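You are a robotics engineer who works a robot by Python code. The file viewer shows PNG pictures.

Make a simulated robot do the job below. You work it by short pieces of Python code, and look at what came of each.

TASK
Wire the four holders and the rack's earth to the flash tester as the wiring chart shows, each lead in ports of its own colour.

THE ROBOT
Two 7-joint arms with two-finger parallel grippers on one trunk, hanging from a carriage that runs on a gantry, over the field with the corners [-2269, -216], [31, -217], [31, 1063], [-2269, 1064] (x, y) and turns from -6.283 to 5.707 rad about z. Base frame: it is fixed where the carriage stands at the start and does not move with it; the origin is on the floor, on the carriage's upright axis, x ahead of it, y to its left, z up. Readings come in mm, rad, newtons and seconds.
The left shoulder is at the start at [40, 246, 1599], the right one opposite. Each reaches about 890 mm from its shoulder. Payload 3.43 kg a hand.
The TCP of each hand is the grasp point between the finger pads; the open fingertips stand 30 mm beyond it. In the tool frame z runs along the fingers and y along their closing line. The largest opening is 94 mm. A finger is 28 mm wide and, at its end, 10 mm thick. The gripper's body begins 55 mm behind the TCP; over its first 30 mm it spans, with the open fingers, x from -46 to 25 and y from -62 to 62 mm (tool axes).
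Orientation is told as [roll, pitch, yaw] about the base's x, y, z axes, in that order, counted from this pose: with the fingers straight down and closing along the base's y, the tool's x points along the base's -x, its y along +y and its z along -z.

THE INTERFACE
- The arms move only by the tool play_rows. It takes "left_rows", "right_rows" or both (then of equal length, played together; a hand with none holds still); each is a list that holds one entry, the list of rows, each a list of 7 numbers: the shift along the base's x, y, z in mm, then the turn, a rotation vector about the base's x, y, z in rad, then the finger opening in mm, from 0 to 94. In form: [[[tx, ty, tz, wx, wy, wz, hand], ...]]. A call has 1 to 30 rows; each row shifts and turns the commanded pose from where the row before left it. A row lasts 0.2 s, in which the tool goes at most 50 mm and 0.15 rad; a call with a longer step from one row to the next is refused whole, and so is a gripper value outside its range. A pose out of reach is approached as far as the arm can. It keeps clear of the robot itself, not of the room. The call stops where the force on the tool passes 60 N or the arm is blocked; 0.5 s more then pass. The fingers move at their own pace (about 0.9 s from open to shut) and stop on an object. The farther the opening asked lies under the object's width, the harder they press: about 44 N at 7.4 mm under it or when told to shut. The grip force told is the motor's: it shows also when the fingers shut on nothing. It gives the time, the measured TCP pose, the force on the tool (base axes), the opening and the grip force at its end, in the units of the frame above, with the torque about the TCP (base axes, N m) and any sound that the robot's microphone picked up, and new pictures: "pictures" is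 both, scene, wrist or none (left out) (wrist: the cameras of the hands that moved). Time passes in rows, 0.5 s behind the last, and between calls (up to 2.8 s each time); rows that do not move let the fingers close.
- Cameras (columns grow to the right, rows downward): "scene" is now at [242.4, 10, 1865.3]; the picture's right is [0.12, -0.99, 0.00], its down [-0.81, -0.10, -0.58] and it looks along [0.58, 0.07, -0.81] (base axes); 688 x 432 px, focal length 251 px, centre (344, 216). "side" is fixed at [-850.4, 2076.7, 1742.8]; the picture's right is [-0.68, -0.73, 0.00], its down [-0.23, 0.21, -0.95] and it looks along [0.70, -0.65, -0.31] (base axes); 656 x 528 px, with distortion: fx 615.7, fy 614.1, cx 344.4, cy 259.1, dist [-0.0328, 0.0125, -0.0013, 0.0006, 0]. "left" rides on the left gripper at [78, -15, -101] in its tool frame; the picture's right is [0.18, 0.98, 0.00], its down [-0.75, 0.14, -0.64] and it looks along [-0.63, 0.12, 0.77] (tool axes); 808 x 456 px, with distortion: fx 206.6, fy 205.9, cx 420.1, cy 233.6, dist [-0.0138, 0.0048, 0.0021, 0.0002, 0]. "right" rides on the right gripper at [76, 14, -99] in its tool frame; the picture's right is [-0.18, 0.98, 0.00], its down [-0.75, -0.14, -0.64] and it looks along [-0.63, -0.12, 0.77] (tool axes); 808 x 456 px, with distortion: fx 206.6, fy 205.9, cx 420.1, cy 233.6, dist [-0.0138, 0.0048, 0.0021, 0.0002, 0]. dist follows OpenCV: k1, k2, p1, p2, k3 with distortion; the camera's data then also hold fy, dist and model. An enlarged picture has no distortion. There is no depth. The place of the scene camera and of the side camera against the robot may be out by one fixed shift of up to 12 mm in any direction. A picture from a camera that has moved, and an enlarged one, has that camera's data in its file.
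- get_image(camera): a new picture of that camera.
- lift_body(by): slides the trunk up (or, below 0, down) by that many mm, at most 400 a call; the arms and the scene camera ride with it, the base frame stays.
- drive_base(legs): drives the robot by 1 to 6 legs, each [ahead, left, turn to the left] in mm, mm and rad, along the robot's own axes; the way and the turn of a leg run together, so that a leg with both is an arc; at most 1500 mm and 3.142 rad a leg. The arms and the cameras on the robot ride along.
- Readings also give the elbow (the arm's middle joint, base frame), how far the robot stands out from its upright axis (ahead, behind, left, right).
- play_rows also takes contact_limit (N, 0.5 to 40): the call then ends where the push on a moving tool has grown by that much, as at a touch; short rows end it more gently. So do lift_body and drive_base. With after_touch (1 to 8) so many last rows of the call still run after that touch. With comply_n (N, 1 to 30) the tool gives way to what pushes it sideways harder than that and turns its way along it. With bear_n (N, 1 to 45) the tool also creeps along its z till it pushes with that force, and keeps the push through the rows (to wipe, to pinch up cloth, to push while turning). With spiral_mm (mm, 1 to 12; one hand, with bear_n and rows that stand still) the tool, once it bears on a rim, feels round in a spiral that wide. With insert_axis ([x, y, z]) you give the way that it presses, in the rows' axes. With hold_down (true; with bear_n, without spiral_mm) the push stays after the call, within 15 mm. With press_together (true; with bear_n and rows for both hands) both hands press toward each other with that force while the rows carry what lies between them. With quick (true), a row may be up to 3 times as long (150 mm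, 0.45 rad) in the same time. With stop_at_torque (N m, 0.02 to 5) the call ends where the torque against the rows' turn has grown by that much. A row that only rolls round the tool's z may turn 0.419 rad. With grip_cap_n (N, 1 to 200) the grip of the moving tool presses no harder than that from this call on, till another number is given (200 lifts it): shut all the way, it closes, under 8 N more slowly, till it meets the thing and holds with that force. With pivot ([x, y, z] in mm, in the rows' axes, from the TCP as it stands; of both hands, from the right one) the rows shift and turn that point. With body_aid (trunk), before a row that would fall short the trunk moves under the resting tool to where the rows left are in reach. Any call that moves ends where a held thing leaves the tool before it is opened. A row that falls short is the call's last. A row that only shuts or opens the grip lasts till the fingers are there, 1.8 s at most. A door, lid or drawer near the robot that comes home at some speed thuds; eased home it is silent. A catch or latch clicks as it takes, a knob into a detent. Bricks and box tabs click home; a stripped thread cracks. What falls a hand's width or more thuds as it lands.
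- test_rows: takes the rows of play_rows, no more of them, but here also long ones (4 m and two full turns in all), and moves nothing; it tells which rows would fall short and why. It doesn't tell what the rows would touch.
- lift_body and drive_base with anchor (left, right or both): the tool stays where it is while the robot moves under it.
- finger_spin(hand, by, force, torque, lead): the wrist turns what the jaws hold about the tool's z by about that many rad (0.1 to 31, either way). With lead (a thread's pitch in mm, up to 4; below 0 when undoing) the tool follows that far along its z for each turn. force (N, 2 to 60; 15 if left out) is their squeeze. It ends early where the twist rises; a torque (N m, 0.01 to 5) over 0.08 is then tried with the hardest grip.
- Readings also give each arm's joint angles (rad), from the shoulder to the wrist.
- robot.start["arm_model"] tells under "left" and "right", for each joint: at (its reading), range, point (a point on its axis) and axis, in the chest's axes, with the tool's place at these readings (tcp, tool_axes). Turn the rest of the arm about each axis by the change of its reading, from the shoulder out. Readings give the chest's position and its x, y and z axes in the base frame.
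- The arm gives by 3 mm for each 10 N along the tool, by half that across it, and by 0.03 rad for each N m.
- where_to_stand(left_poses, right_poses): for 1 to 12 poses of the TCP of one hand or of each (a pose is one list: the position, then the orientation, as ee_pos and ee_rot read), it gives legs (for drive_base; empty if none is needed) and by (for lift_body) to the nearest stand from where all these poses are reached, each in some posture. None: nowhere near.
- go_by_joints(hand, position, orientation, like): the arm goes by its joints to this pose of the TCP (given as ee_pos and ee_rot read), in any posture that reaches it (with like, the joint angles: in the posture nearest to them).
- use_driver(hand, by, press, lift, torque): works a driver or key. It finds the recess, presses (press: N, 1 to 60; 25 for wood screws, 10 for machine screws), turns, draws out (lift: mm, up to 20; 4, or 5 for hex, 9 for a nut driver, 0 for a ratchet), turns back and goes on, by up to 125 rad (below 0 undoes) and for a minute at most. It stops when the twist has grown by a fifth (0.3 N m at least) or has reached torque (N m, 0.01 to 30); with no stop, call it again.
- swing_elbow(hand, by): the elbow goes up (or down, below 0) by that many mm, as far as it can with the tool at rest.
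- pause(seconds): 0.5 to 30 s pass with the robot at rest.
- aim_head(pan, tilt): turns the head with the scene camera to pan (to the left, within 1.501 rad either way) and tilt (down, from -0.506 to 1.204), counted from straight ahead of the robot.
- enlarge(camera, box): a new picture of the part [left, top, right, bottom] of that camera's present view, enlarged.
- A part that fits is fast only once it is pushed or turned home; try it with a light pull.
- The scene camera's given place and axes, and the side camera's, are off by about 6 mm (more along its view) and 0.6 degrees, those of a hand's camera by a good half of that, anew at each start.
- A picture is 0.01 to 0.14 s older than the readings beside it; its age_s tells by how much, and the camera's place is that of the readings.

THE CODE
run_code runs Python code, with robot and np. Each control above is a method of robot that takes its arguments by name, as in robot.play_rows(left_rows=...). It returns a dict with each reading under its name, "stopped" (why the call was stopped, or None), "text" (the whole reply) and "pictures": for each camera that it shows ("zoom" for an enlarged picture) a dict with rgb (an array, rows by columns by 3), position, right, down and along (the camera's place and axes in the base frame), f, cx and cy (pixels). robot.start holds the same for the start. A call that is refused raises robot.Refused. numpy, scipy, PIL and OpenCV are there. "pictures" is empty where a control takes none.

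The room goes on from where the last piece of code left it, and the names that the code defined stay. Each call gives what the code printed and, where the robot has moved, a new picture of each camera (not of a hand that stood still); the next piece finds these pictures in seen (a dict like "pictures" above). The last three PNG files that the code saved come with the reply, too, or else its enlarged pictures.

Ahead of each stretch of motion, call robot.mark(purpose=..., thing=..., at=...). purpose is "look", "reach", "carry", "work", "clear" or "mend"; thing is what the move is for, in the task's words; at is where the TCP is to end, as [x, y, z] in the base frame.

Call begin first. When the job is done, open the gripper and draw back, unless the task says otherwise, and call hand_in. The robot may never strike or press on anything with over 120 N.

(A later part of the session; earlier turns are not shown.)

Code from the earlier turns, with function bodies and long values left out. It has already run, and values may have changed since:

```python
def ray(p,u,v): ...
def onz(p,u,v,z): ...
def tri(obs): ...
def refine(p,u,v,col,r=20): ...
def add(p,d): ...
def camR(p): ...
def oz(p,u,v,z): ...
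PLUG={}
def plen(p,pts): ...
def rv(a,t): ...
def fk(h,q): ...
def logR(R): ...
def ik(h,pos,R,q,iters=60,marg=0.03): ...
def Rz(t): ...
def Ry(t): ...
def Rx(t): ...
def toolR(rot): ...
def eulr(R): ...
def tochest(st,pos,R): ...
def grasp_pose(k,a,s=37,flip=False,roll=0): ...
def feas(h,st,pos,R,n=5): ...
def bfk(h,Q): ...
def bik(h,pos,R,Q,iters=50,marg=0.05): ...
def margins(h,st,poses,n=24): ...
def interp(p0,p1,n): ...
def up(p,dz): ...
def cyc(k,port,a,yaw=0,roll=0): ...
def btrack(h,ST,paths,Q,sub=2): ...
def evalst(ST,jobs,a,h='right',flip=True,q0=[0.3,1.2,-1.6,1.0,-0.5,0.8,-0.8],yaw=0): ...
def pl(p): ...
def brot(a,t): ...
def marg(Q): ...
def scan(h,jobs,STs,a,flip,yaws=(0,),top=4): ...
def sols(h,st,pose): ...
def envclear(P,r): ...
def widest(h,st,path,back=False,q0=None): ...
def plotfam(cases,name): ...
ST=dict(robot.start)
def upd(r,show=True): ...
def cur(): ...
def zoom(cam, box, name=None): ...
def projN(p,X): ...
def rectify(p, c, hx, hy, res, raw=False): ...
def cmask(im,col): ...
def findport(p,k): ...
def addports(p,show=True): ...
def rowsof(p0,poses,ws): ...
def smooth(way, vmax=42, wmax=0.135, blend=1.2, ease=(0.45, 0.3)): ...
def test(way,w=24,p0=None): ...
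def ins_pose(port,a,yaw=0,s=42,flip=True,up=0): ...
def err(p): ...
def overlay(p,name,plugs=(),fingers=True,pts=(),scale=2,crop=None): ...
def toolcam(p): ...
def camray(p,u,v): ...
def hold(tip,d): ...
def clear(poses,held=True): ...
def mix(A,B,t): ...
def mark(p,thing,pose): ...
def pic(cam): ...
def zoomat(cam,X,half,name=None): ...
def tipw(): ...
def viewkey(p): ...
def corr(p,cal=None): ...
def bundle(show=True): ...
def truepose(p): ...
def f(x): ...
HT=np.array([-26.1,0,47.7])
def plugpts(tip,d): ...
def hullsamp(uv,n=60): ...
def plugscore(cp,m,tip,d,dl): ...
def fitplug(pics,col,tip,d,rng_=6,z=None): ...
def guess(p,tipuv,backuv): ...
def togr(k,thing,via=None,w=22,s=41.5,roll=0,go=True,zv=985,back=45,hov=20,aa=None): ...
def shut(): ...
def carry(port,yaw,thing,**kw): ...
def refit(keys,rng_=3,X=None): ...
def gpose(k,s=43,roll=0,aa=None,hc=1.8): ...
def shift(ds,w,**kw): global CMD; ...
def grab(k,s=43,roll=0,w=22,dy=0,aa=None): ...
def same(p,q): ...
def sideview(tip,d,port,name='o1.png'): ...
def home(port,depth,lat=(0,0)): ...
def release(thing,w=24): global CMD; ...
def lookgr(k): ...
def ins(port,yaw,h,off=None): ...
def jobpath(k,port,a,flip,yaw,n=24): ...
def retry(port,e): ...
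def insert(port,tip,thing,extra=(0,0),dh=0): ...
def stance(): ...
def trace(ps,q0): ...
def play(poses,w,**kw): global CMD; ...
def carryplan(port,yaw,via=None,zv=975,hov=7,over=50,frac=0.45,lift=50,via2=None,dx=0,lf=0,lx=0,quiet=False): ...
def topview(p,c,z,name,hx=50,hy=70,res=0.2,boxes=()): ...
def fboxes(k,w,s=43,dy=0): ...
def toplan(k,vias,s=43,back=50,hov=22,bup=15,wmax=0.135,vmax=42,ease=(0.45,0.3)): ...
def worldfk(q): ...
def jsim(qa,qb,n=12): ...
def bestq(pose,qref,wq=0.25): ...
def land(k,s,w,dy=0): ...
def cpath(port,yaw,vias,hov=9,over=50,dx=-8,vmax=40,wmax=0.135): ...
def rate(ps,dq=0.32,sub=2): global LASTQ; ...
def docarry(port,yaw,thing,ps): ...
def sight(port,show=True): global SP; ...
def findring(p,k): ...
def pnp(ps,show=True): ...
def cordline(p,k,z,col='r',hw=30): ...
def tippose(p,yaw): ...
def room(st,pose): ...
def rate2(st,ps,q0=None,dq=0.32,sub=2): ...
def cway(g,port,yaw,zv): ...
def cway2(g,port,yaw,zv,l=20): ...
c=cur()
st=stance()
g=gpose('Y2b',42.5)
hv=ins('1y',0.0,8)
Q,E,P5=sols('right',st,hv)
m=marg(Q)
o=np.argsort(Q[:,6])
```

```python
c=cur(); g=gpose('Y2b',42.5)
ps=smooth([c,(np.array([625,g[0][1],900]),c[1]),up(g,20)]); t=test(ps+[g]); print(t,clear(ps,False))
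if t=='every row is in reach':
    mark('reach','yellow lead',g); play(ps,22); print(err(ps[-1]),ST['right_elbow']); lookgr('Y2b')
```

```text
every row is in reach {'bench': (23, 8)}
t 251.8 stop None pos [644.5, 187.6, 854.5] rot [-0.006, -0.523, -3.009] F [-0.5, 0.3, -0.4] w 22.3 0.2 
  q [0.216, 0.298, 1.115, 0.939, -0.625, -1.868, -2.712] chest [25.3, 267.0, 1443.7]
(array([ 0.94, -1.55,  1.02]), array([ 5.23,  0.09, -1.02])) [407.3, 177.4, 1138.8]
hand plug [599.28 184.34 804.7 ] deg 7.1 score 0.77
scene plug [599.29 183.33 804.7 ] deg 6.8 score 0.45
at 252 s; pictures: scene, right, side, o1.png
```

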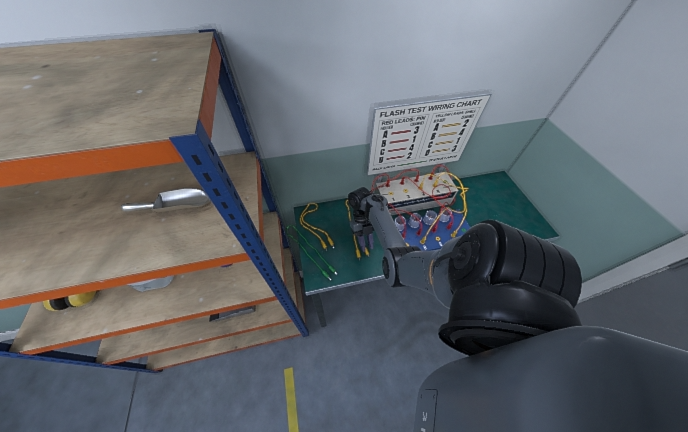

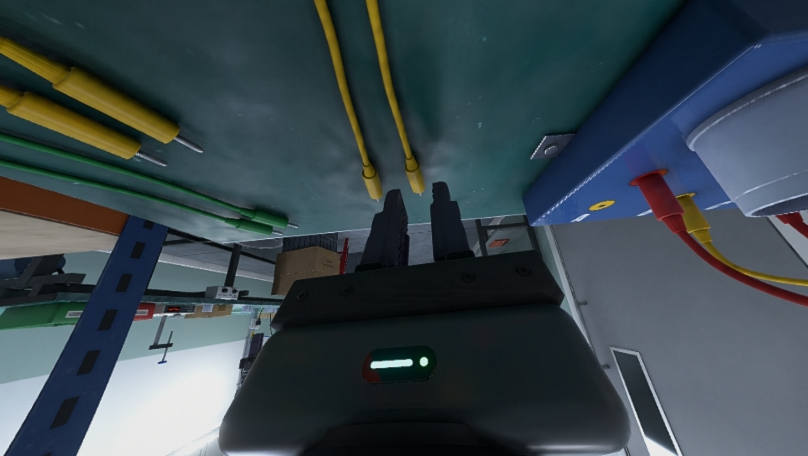

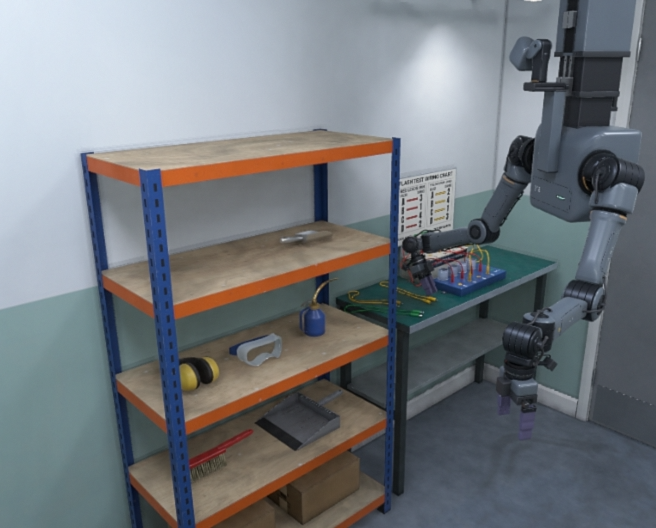

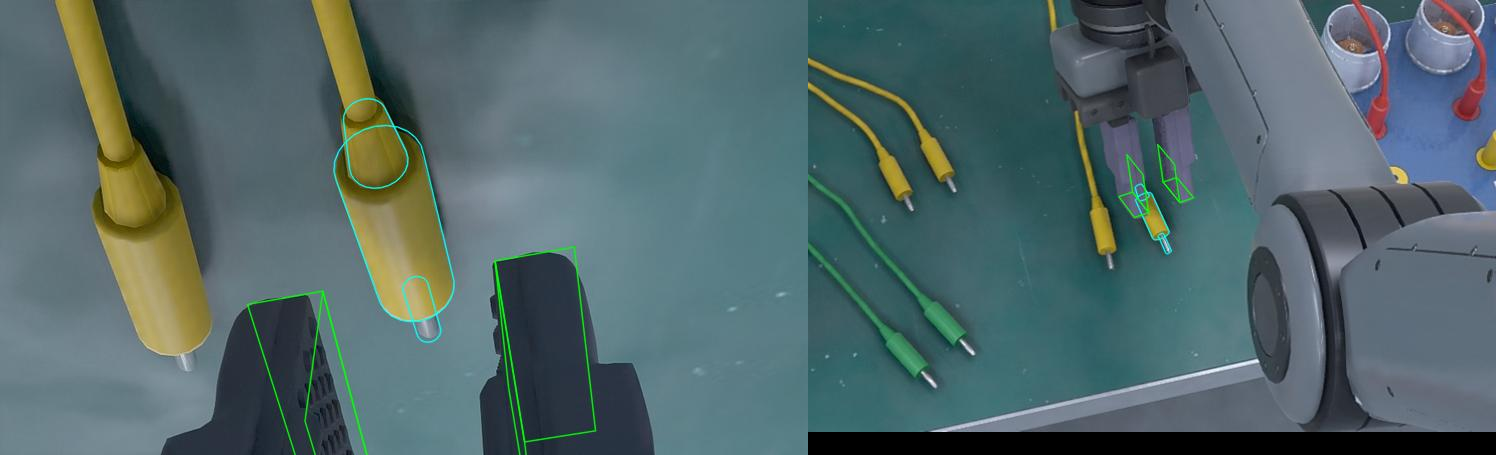

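```python
ok=grab('Y2b',s=42.5); print(ok)
c=cur(); hv=ins('1y',0.0,8)
vias=[(0,0,22,0.04),(15,-5,80,0.35),(65,-50,190,0.8)]
way=[c]+[(c[0]+v[:3],mix(c[1],hv[1],v[3])) for v in vias]+[(hv[0]+[-12,8,58],hv[1]),hv]
ps=smooth(way,vmax=40,blend=0.8); print(len(ps),rate(ps+[ins('1y',0,-14)]),clear(ps[1:-2]),test(ps+[ins('1y',0,-18)],0)); print([(p[0]+p[1]@HT).round() for p in ps])
```

```text
plug [599.27 184.35 804.7 ] deg 7.1 score 0.77
t 254.5 stop stopped in row 11 (right hand): the force on the tool changed by as much as was asked; the commanded pose now lies on the row's line, as far along as the tool got pos [643.8, 187.8, 832.1] rot [0.005, -0.522, -3.014] F [-0.4, 0.6, 0.4] w 22.3 0.1 
  q [0.223, 0.368, 1.066, 0.773, -0.716, -1.763, -2.597] chest [26.3, 268.8, 1443.9]
err (array([-0.26, -0.96, -1.38]), array([-4.09, -2.14,  2.7 ]))
t 255.2 stop None pos [644.6, 189.5, 833.3] rot [0.005, -0.522, -3.014] F [-0.2, -0.7, 0.1] w 10.0 44.4 
  q [0.222, 0.368, 1.068, 0.775, -0.717, -1.763, -2.599] chest [26.3, 268.8, 1443.9]
True
16 (0.19, [0.25, 0.23, 0.19, 0.19, 0.21, 0.24, 0.27, 0.3, 0.34, 0.39, 0.43, 0.45, 0.46, 0.47, 0.49, 0.55, 0.63, 0.59, 0.56, 0.54, 0.56, 0.57, 0.57, 0.55, 0.54, 0.53, 0.53, 0.54, 0.55, 0.57, 0.57, 0.84, 0.84, 0.84]) {'bench': (35, 0), 'tester': (44, 12)} every row is in reach
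[array([600., 184., 819.]), array([607., 183., 832.]), array([616., 182., 843.]), array([626., 182., 854.]), array([638., 179., 867.]), array([653., 173., 884.]), array([669., 165., 903.]), array([685., 157., 922.]), array([702., 149., 943.]), array([720., 139., 962.]), array([748., 112., 968.]), array([776.,  82., 966.]), array([804.,  51., 963.]), array([823.,  33., 940.]), array([828.,  30., 918.]), array([830.,  28., 906.])]
at 255 s; pictures: scene, right, side, w1.png
```

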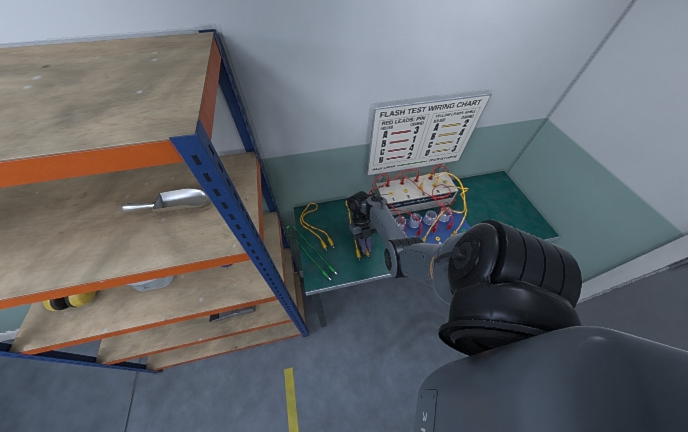

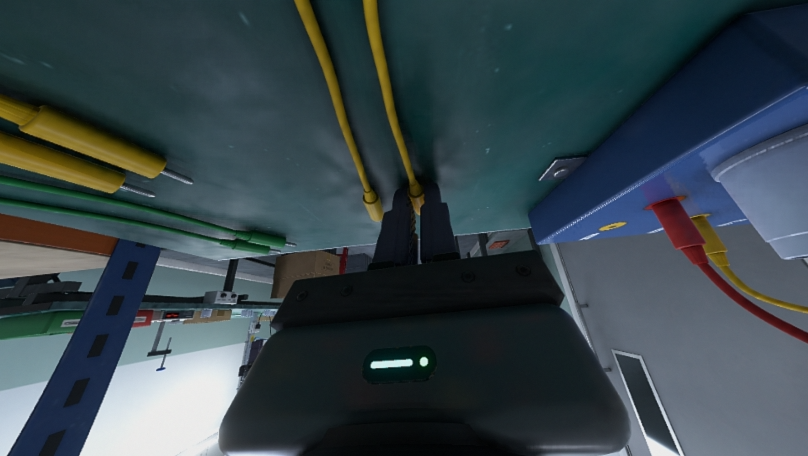

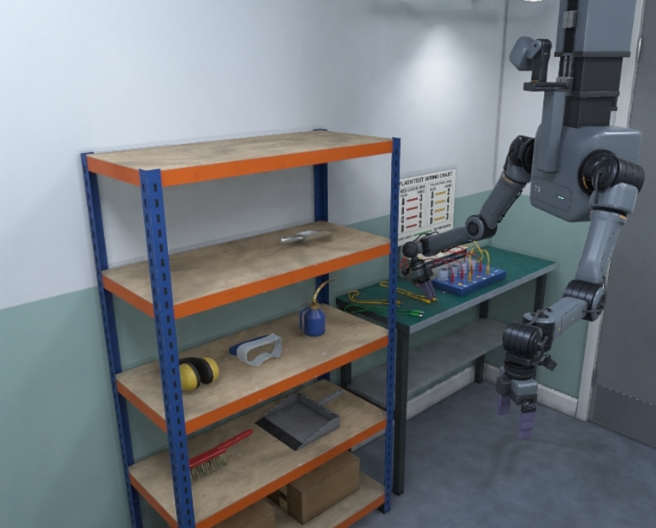

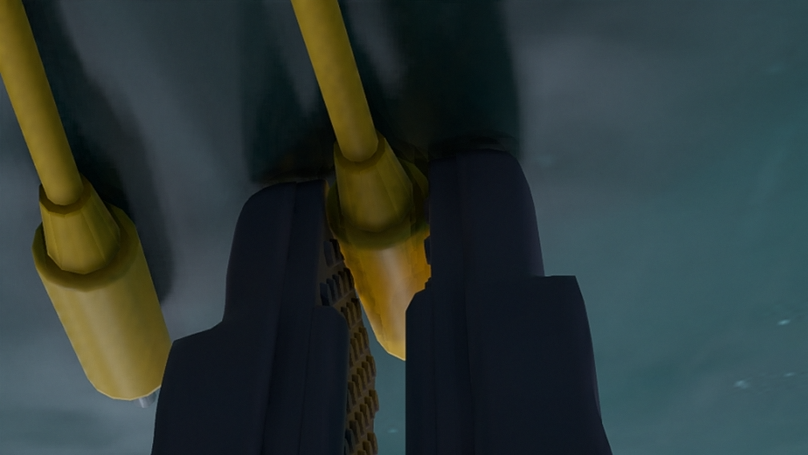

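```python
vias=[(0,0,22,0.04),(15,-5,80,0.35),(65,-40,205,0.8)]
way=[c]+[(c[0]+v[:3],mix(c[1],hv[1],v[3])) for v in vias]+[(hv[0]+[-10,6,75],hv[1]),hv]
ps=smooth(way,vmax=40,blend=0.8)
res=docarry('1y',0.0,'yellow lead',ps)
```

```text
17 room 0.19 {'bench': (35, 0), 'tester': (44, 13)} every row is in reach
t 259.0 stop None pos [801.4, 26.6, 952.9] rot [-0.005, 1.057, 3.139] F [-1.0, -0.5, 0.1] w 10.0 43.7 
  q [-0.445, 0.246, 0.949, 1.436, -0.122, -0.305, -2.594] chest [26.3, 268.8, 1443.7]
(array([ 0.16, -1.64,  0.66]), array([2.46, 2.28, 1.76])) [285.6, 14.6, 1145.2]
pnp ['2y', '3y', '4y', 'Tg', '1r', '2r', '3r', '4r'] [ 1.26  2.56 -0.45 -1.21  0.33 -0.65] rms 0.21631231889324243
tip-port [-0.72 -0.72  7.47] axis [ 0. -0.  1.] true-read [-2.53  1.34 -1.1 ]
at 260 s; pictures: scene, right, side, o1.png
```

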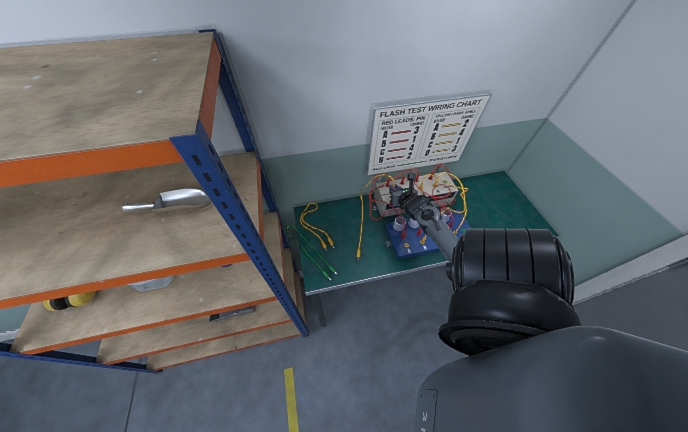

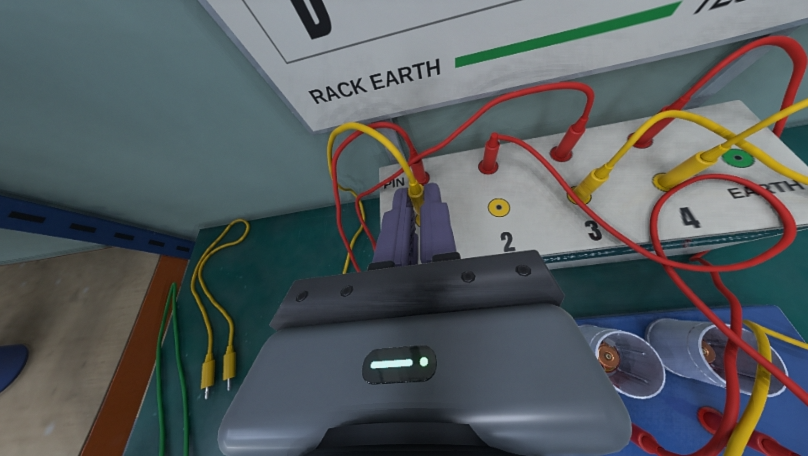

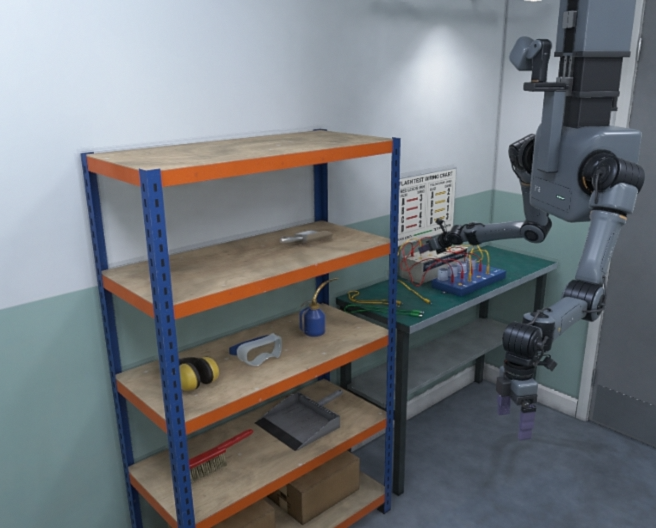

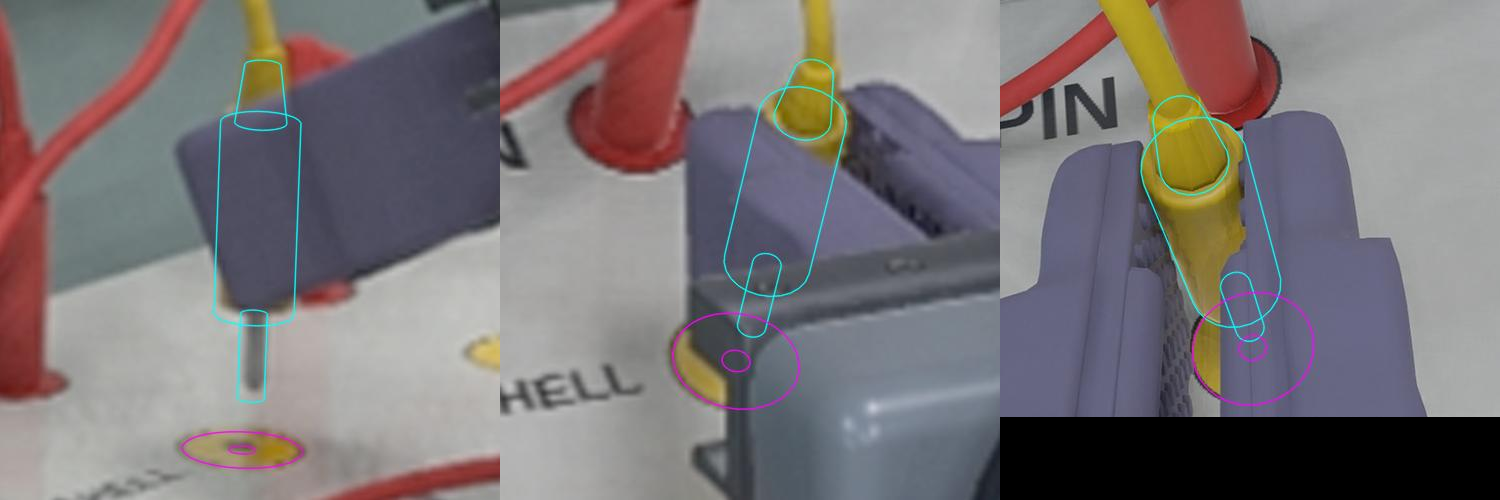

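```python
h=insert('1y',res[0],'yellow lead',dh=1); print(h)
```

```text
t 262.7 stop None pos [801.2, 28.2, 936.5] rot [-0.007, 1.058, 3.14] F [-0.5, 0.2, 3.2] w 10.0 44.1 
  q [-0.428, 0.255, 0.929, 1.379, -0.099, -0.264, -2.606] chest [26.5, 268.7, 1443.7]
depth 7.9
t 264.4 stop None pos [802.4, 28.6, 930.7] rot [-0.002, 1.069, 3.139] F [-4.4, -1.3, 12.9] w 10.0 43.8 
  q [-0.419, 0.255, 0.915, 1.349, -0.08, -0.234, -2.613] chest [26.7, 268.4, 1443.8]
heard snap
pnp ['2y', '3y', '4y', 'Tg', '1r', '2r', '3r', '4r'] [ 0.69  1.93  0.17 -0.86 -0.59 -0.6 ] rms 0.1772021876777743
tip-port [  0.83  -0.11 -15.78] axis [-0.01  0.    1.  ] true-read [-2.54  0.08 -2.5 ]
snap
at 264 s; pictures: scene, right, side, o1.png
```

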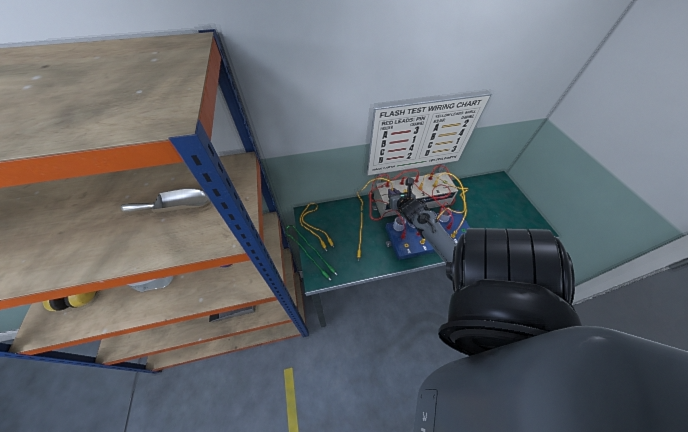

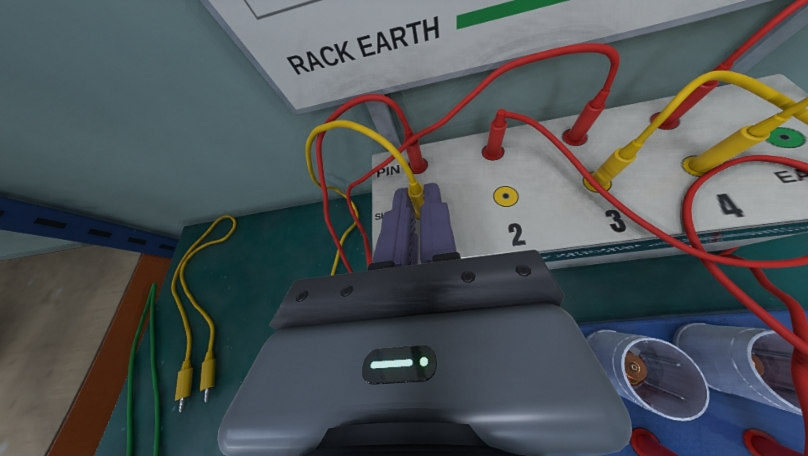

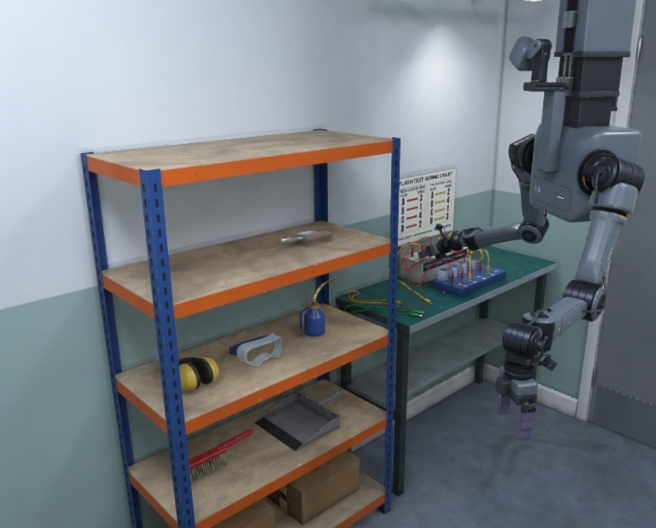

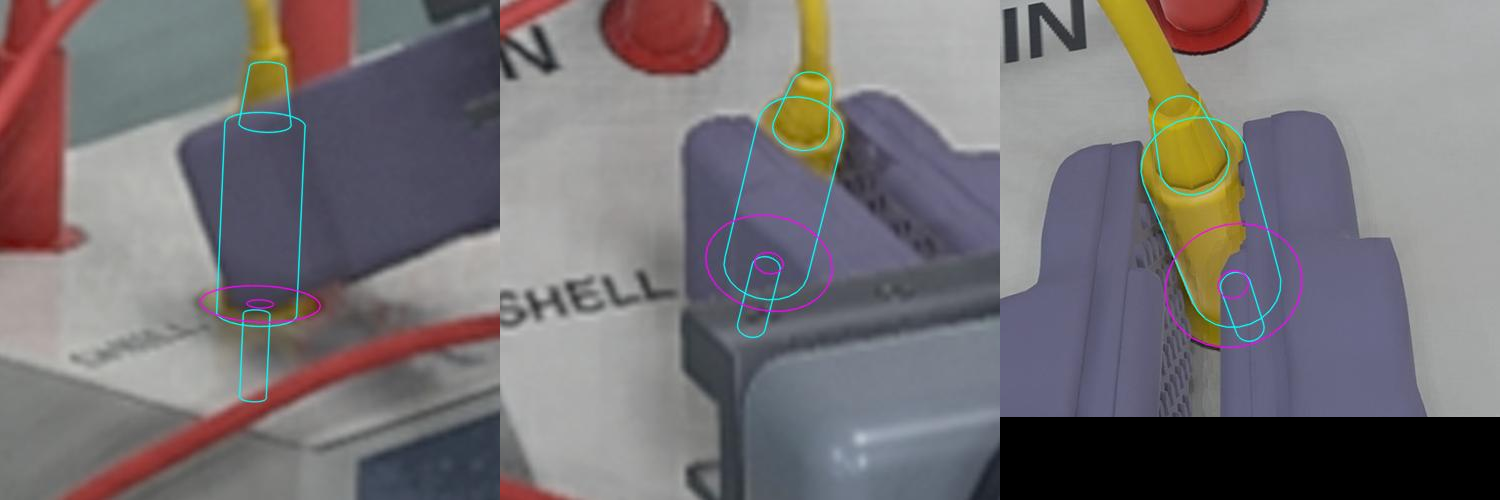

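```python
release('yellow lead'); zoom('right',[365,160,475,230],'w1.png')
w2=refit(['Y2a'],6)
st=stance(); c=cur(); g=gpose('Y2a',42.5); q0=np.array(ST['right_joint angles'])
b=(c[0]-50*c[1][:,2]+[0,0,15],c[1])
way=[c,b,(np.array([680,130,1020]),mix(c[1],g[1],0.35)),(np.array([630,g[0][1],905]),mix(c[1],g[1],0.68)),up(g,20)]
ps=smooth(way); m,ms=rate(ps+[g]); print(len(ps),m,ms[::2],LASTQ.round(2),test(ps+[g]),clear(ps[2:],False))
def cway3(g,port,yaw,zv,vias=None):
    hv=ins(port,yaw,8); mid=(g[0]*0.5+hv[0]*0.5); mid[2]=zv; mid[0]-=20
    return [g]+smooth([g,(g[0]+[0,0,22],mix(g[1],hv[1],0.04)),(g[0]+[0,-15,80],mix(g[1],hv[1],0.35)),(mid,mix(g[1],hv[1],0.8)),(hv[0]+[-8,0,45],hv[1]),hv],vmax=40,blend=0.8)+[ins(port,yaw,-14)]
for yaw in (-0.4,-0.2,0,0.2):
    m,ms,q=rate2(st,cway3(g,'Cy',yaw,965),LASTQ); print(yaw,m,ms[::3],q)
```

```text
t 265.4 stop None pos [802.3, 29.5, 928.5] rot [-0.003, 1.061, 3.139] F [-0.2, 0.3, -1.5] w 24.1 0.1 
  q [-0.408, 0.251, 0.929, 1.349, -0.094, -0.241, -2.625] chest [26.4, 268.8, 1444.4]
Y2a plug [596.15 228.13 804.7 ] deg -18.1 score 0.67
15 0.34 [0.59, 0.54, 0.53, 0.54, 0.56, 0.56, 0.41, 0.36, 0.38, 0.6, 0.74, 0.8, 0.77, 0.75, 0.73, 0.7] [ 0.57  0.99 -1.38  0.64 -1.06  0.63 -0.68] every row is in reach {'bench': (23, 12)}
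-0.4 0.27 [0.69, 0.77, 0.78, 0.69, 0.4, 0.56, 0.46, 0.45, 0.27, 0.27, 0.29, 0.51] [-0.72 -0.09  0.79  1.49  0.34 -0.13 -2.4 ]
-0.2 0.24 [0.69, 0.72, 0.79, 0.75, 0.66, 0.54, 0.45, 0.49, 0.3, 0.24, 0.28, 0.32] [-0.7  -0.14  0.98  1.45  0.02  0.05 -2.55]
0 0.21 [0.7, 0.76, 0.8, 0.83, 0.65, 0.53, 0.47, 0.25, 0.23, 0.24, 0.27, 0.31] [-0.63 -0.13  1.23  1.34 -0.37  0.18 -2.77]
0.2 0.24 [0.7, 0.79, 0.85, 0.62, 0.65, 0.54, 0.51, 0.26, 0.26, 0.26, 0.31, 0.33] [-0.78  0.02  1.04  1.23 -0.37  0.38 -2.7 ]
at 265 s; pictures: scene, right, side, w1.png, o3.png
```

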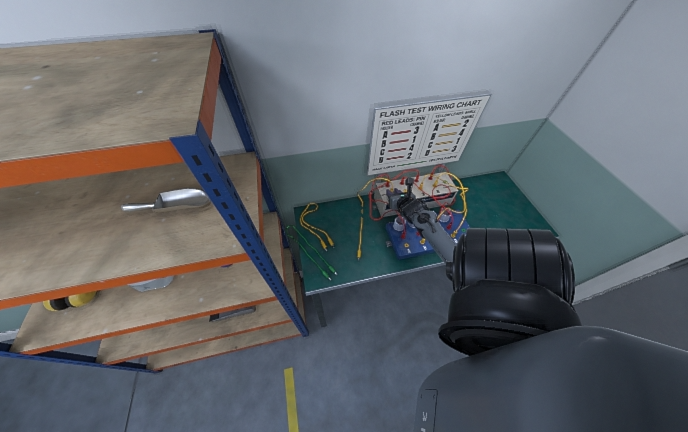

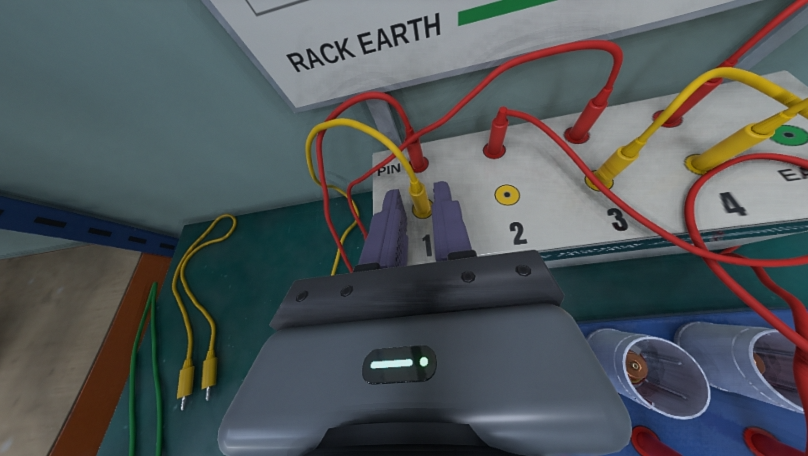

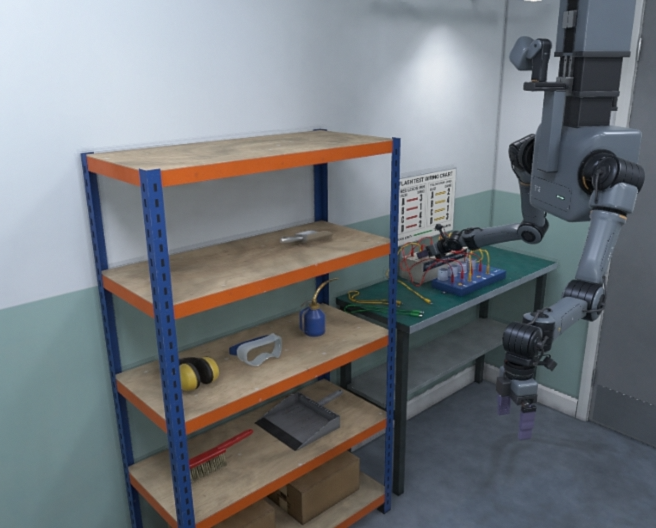

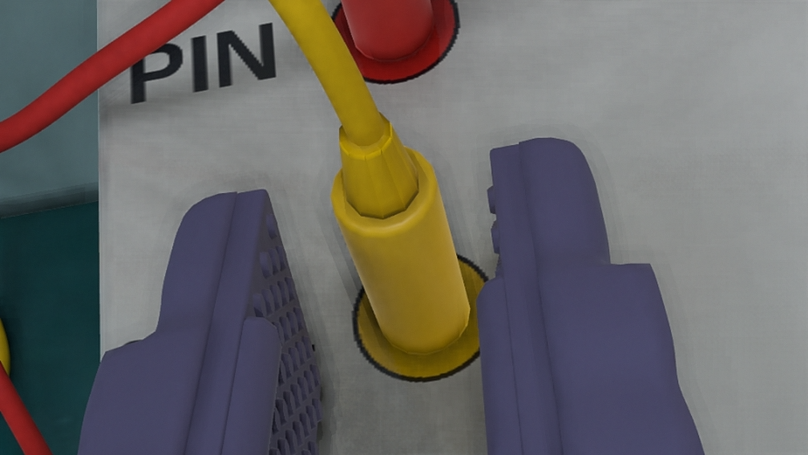

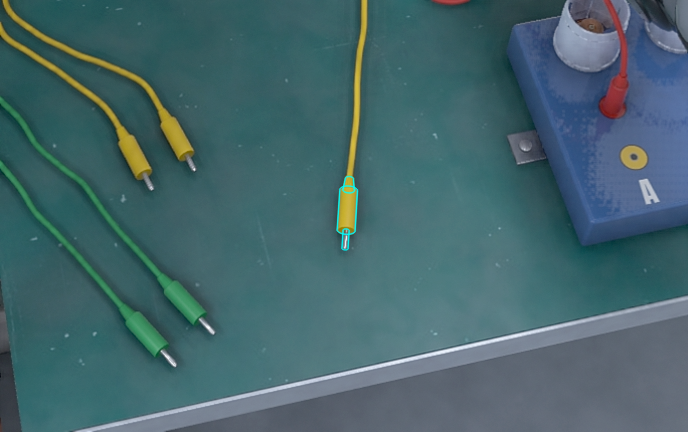

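```python
Q,E,P5=sols('right',st,g); m=marg(Q); dn=(Q[:,5]<-1)&(Q[:,6]<-2.1)&(Q[:,6]>-2.6); qd=Q[dn][m[dn].argmax()]; print(qd)
rr={}
for yaw in (-0.4,-0.2,0):
    m_,ms,q=rate2(st,cway3(g,'Cy',yaw,965),qd); print(yaw,m_,ms[::3],q); rr[yaw]=m_
if max(rr.values())>0.12 and test(ps+[g])=='every row is in reach':
    mark('reach','yellow lead',g); play(ps,[24,24,24]+[22]*(len(ps)-3)); print(err(ps[-1]),ST['right_elbow']); lookgr('Y2a')
```

```text
[ 0.27  0.33  1.3   0.77 -0.86 -1.75 -2.17]
-0.4 0.19 [0.28, 0.2, 0.27, 0.37, 0.42, 0.56, 0.41, 0.34, 0.27, 0.27, 0.29, 0.51] [-0.62 -0.18  0.97  1.5   0.2  -0.1  -2.55]
-0.2 0.19 [0.27, 0.2, 0.28, 0.37, 0.4, 0.54, 0.39, 0.28, 0.25, 0.24, 0.28, 0.32] [-0.58 -0.2   1.18  1.44 -0.14  0.04 -2.7 ]
0 0.19 [0.27, 0.2, 0.28, 0.37, 0.36, 0.51, 0.37, 0.25, 0.23, 0.24, 0.27, 0.31] [-0.63 -0.13  1.23  1.34 -0.37  0.18 -2.77]
t 268.9 stop None pos [638.2, 215.2, 855.2] rot [-0.002, -0.532, 2.827] F [0.8, -0.1, 0.5] w 22.1 0.0 
  q [0.307, 0.288, 1.389, 0.864, -0.937, -1.864, -2.133] chest [26.9, 268.0, 1444.6]
(array([-1.09,  1.16,  1.72]), array([4.25, 7.45, 0.04])) [416.8, 199.1, 1145.1]
hand plug [598.05 229.   804.7 ] deg -18.4 score 0.69
scene plug [595.96 228.69 804.7 ] deg -18.9 score 0.58
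at 269 s; pictures: scene, right, side, o1.png
```

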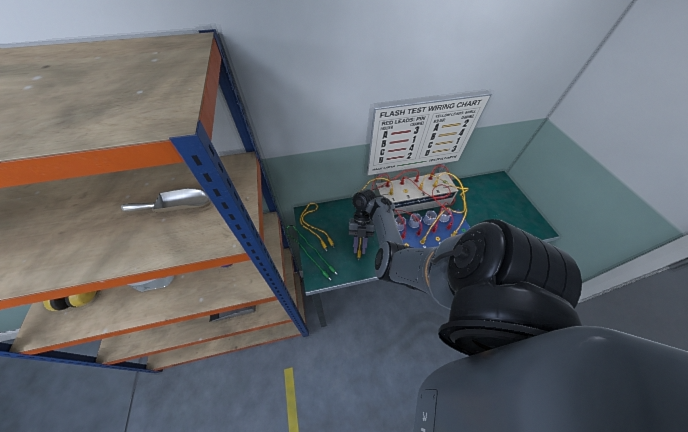

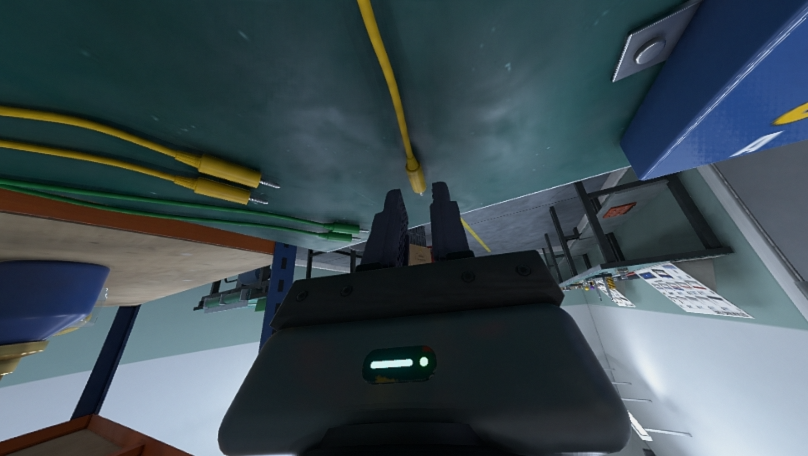

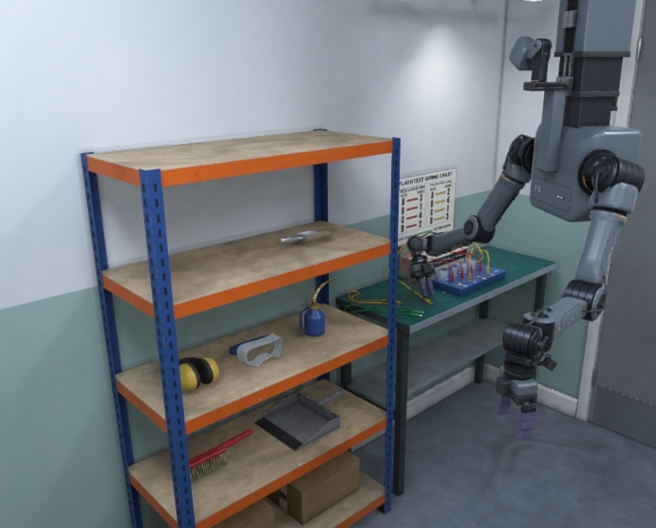

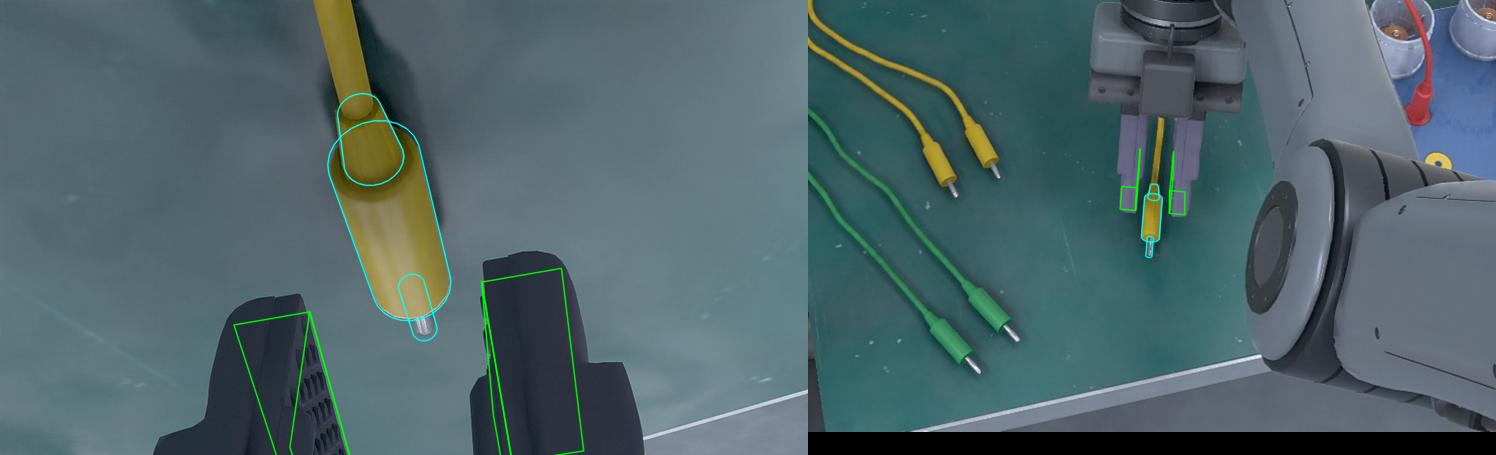

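```python
c0=cur(); upd(robot.pause(seconds=0.5)); print(cur()[0]-c0[0])
ok=grab('Y2a',s=42.5); print(ok,PLUG['Y2a'])
c=cur()
for yaw in (-0.4,-0.2):
    ps=cway3(c,'Cy',yaw,975)[1:-1]; print(yaw,len(ps),rate(ps+[ins('Cy',yaw,-14)])[0],clear(ps[1:-2]),test(ps+[ins('Cy',yaw,-18)],0))
print([(p[0]+p[1]@HT).round() for p in ps])
```

```text
t 269.4 stop None pos [638.4, 215.1, 855.4] rot [-0.002, -0.53, 2.827] F [0.0, 0.2, 0.0] w 22.1 0.1 
  q [0.305, 0.286, 1.389, 0.867, -0.939, -1.864, -2.133] chest [26.9, 267.9, 1444.6]
[ 0.2 -0.1  0.2]
plug [598.12 229.   804.7 ] deg -18.4 score 0.69
t 271.7 stop stopped in row 9 (right hand): the force on the tool changed by as much as was asked; the commanded pose now lies on the row's line, as far along as the tool got pos [639.6, 214.6, 833.3] rot [-0.002, -0.521, 2.823] F [0.3, -0.3, -0.4] w 22.2 0.1 
  q [0.271, 0.34, 1.299, 0.754, -0.885, -1.737, -2.145] chest [27.0, 267.9, 1444.6]
err (array([-0.8 , -0.11, -0.18]), array([ 0.83, -3.01, -1.34]))
t 272.5 stop None pos [639.6, 214.7, 833.4] rot [-0.002, -0.521, 2.825] F [-0.1, 1.4, 0.7] w 10.4 43.8 
  q [0.271, 0.34, 1.299, 0.754, -0.885, -1.737, -2.145] chest [27.0, 267.9, 1444.6]
True (array([597.31, 228.91, 804.7 ]), array([ 0.95, -0.31,  0.  ]))
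-0.4 17 0.2 {'bench': (35, 0), 'rack': (42, 13)} every row is in reach
-0.2 17 0.2 {'bench': (35, 0), 'rack': (43, 13)} every row is in reach
[array([597., 228., 819.]), array([601., 224., 832.]), array([605., 219., 842.]), array([610., 213., 853.]), array([614., 203., 864.]), array([613., 181., 873.]), array([611., 154., 882.]), array([608., 126., 892.]), array([606.,  99., 903.]), array([603.,  71., 914.]), array([602.,  34., 917.]), array([601.,  -3., 909.]), array([600., -40., 901.]), array([599., -78., 893.]), array([ 601., -104.,  875.]), array([ 605., -108.,  853.]), array([ 607., -108.,  842.])]
at 273 s; pictures: scene, right, side, w1.png
```

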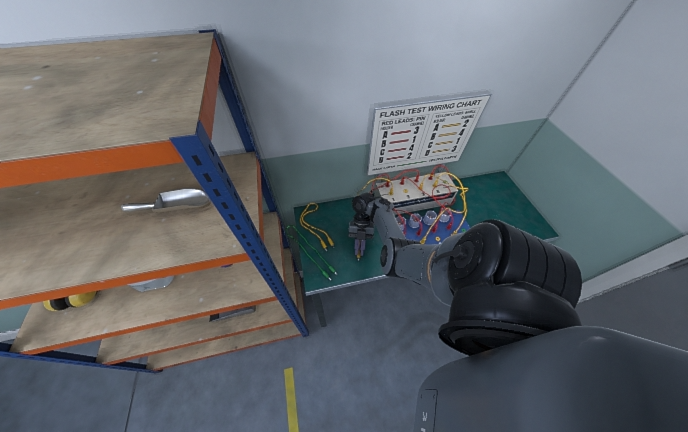

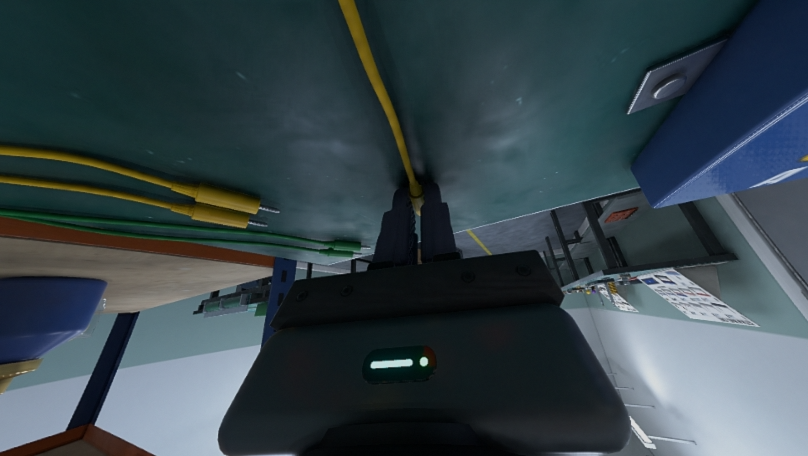

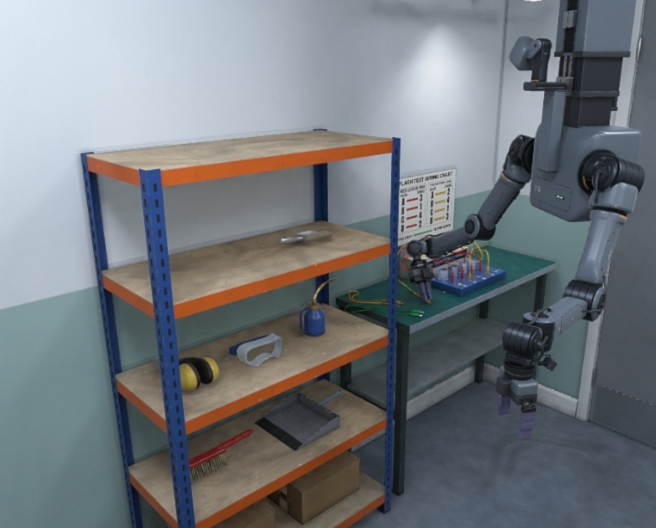

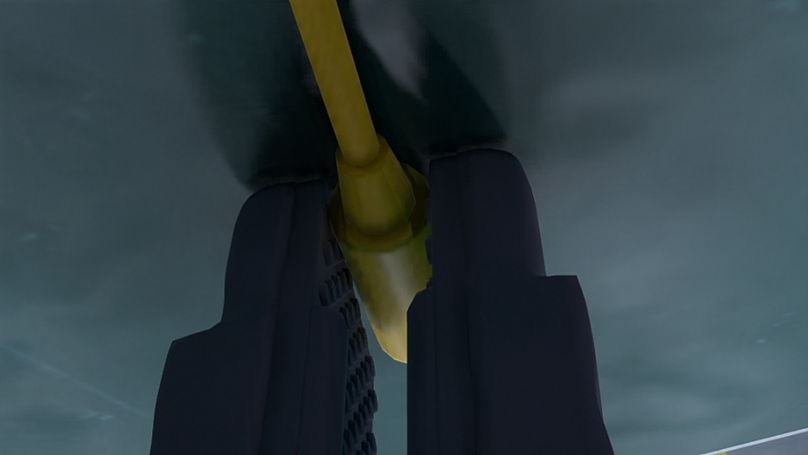

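```python
yaw=-0.3; hv=ins('Cy',yaw,8)
way=[c,(c[0]+[0,0,22],mix(c[1],hv[1],0.04)),(c[0]+[0,-15,85],mix(c[1],hv[1],0.35)),(np.array([590,50,1005.]),mix(c[1],hv[1],0.8)),(hv[0]+[-15,10,95],hv[1]),hv]
ps=smooth(way,vmax=40,blend=0.8); print([(p[0]+p[1]@HT).round() for p in ps])
res=docarry('Cy',yaw,'yellow lead',ps)
```

```text
[array([597., 228., 819.]), array([601., 224., 834.]), array([606., 218., 846.]), array([611., 212., 859.]), array([615., 199., 872.]), array([613., 171., 886.]), array([610., 141., 901.]), array([608., 111., 916.]), array([605.,  80., 933.]), array([603.,  46., 947.]), array([600.,   6., 947.]), array([597., -34., 943.]), array([594., -74., 939.]), array([ 596., -100.,  912.]), array([ 601., -105.,  877.]), array([ 605., -107.,  854.]), array([ 607., -108.,  842.])]
17 room 0.19 {'bench': (37, 0), 'rack': (45, 13)} every row is in reach
t 276.4 stop None pos [579.7, -100.9, 889.0] rot [-0.006, 1.058, 2.838] F [-0.5, -0.6, -0.3] w 10.3 43.8 
  q [-0.85, -0.045, 0.724, 1.552, 0.307, -0.112, -2.323] chest [27.0, 267.9, 1444.5]
(array([ 0.64, -1.18,  0.82]), array([3.19, 0.35, 1.64])) [140.7, -31.9, 1204.3]
pnp ['Dy', 'Eg', 'Dr', 'Ay', 'By', 'Ar', 'Br', '1y', '2y', '3y', '1r', '2r'] [ 1.    1.81  0.06 -0.5  -1.08 -1.1 ] rms 0.3037887313058507
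tip-port [ 0.08 -0.44  6.82] axis [ 0. -0.  1.] true-read [-1.42  0.86 -1.89]
at 276 s; pictures: scene, right, side, o1.png
```

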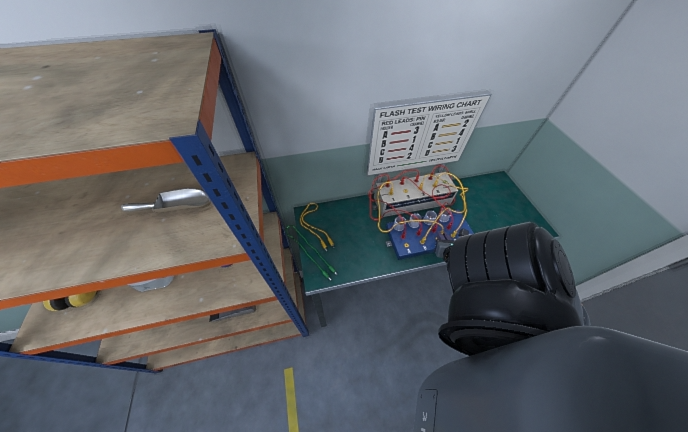

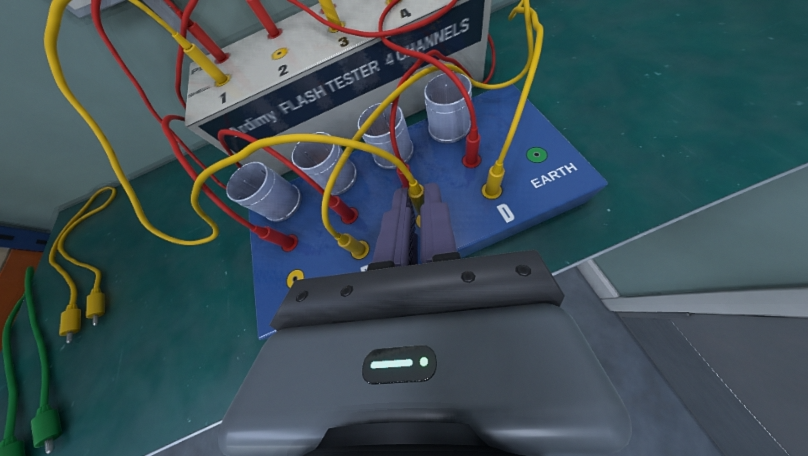

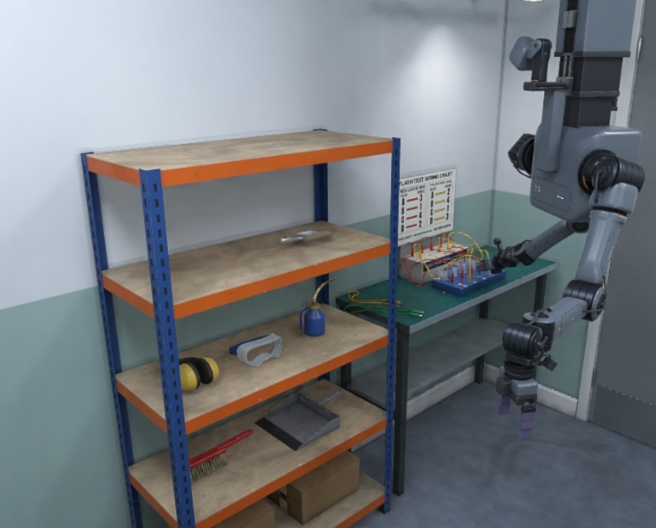

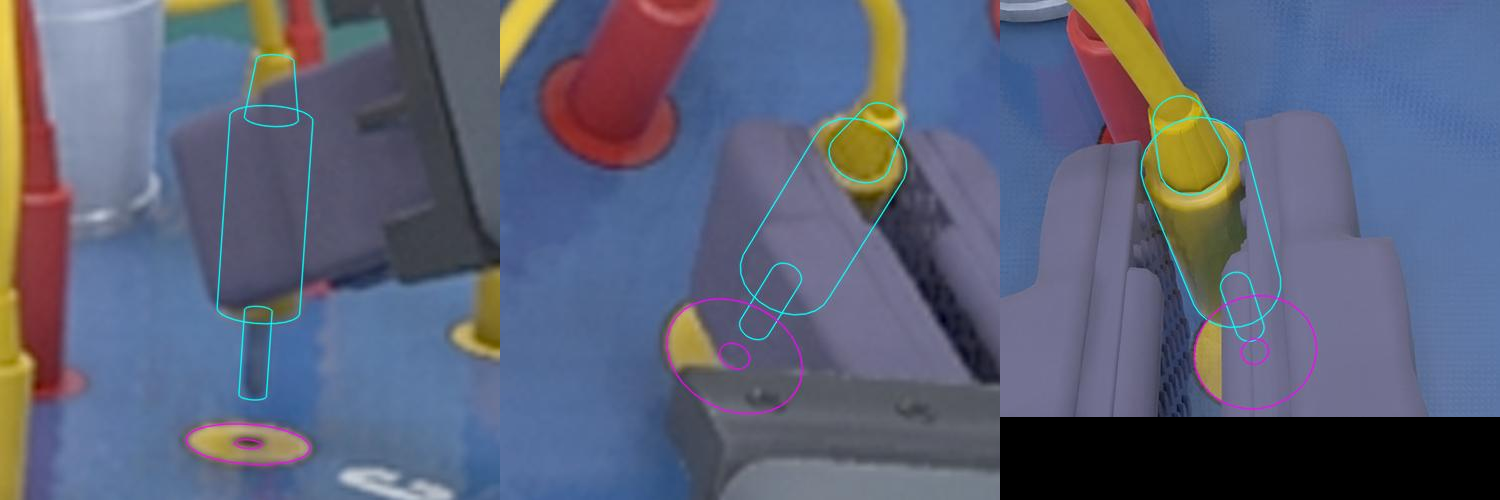

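```python
h=insert('Cy',res[0],'yellow lead',dh=0.3); print(h)
```

```text
t 278.7 stop None pos [579.3, -99.3, 874.7] rot [-0.006, 1.06, 2.837] F [0.7, -0.5, 2.5] w 10.3 44.7 
  q [-0.812, -0.051, 0.735, 1.499, 0.305, -0.073, -2.344] chest [27.2, 267.7, 1445.0]
depth 7.2
t 280.4 stop None pos [580.0, -99.2, 865.9] rot [-0.011, 1.072, 2.834] F [-4.5, 1.8, 17.9] w 10.3 43.7 
  q [-0.792, -0.044, 0.728, 1.457, 0.319, -0.038, -2.342] chest [27.8, 266.9, 1445.6]
heard snap
pnp ['Dy', 'Eg', 'Dr', 'Ay', 'By', 'Ar', 'Br', 'Cr', '1y', '2y', '3y', '2r'] [ 2.02  3.29  0.69 -0.49 -1.07 -3.  ] rms 0.4831645423275193
tip-port [  0.14   0.34 -13.91] axis [-0.01 -0.    1.  ] true-read [-2.4   0.01  0.03]
snap
at 280 s; pictures: scene, right, side, o1.png
```

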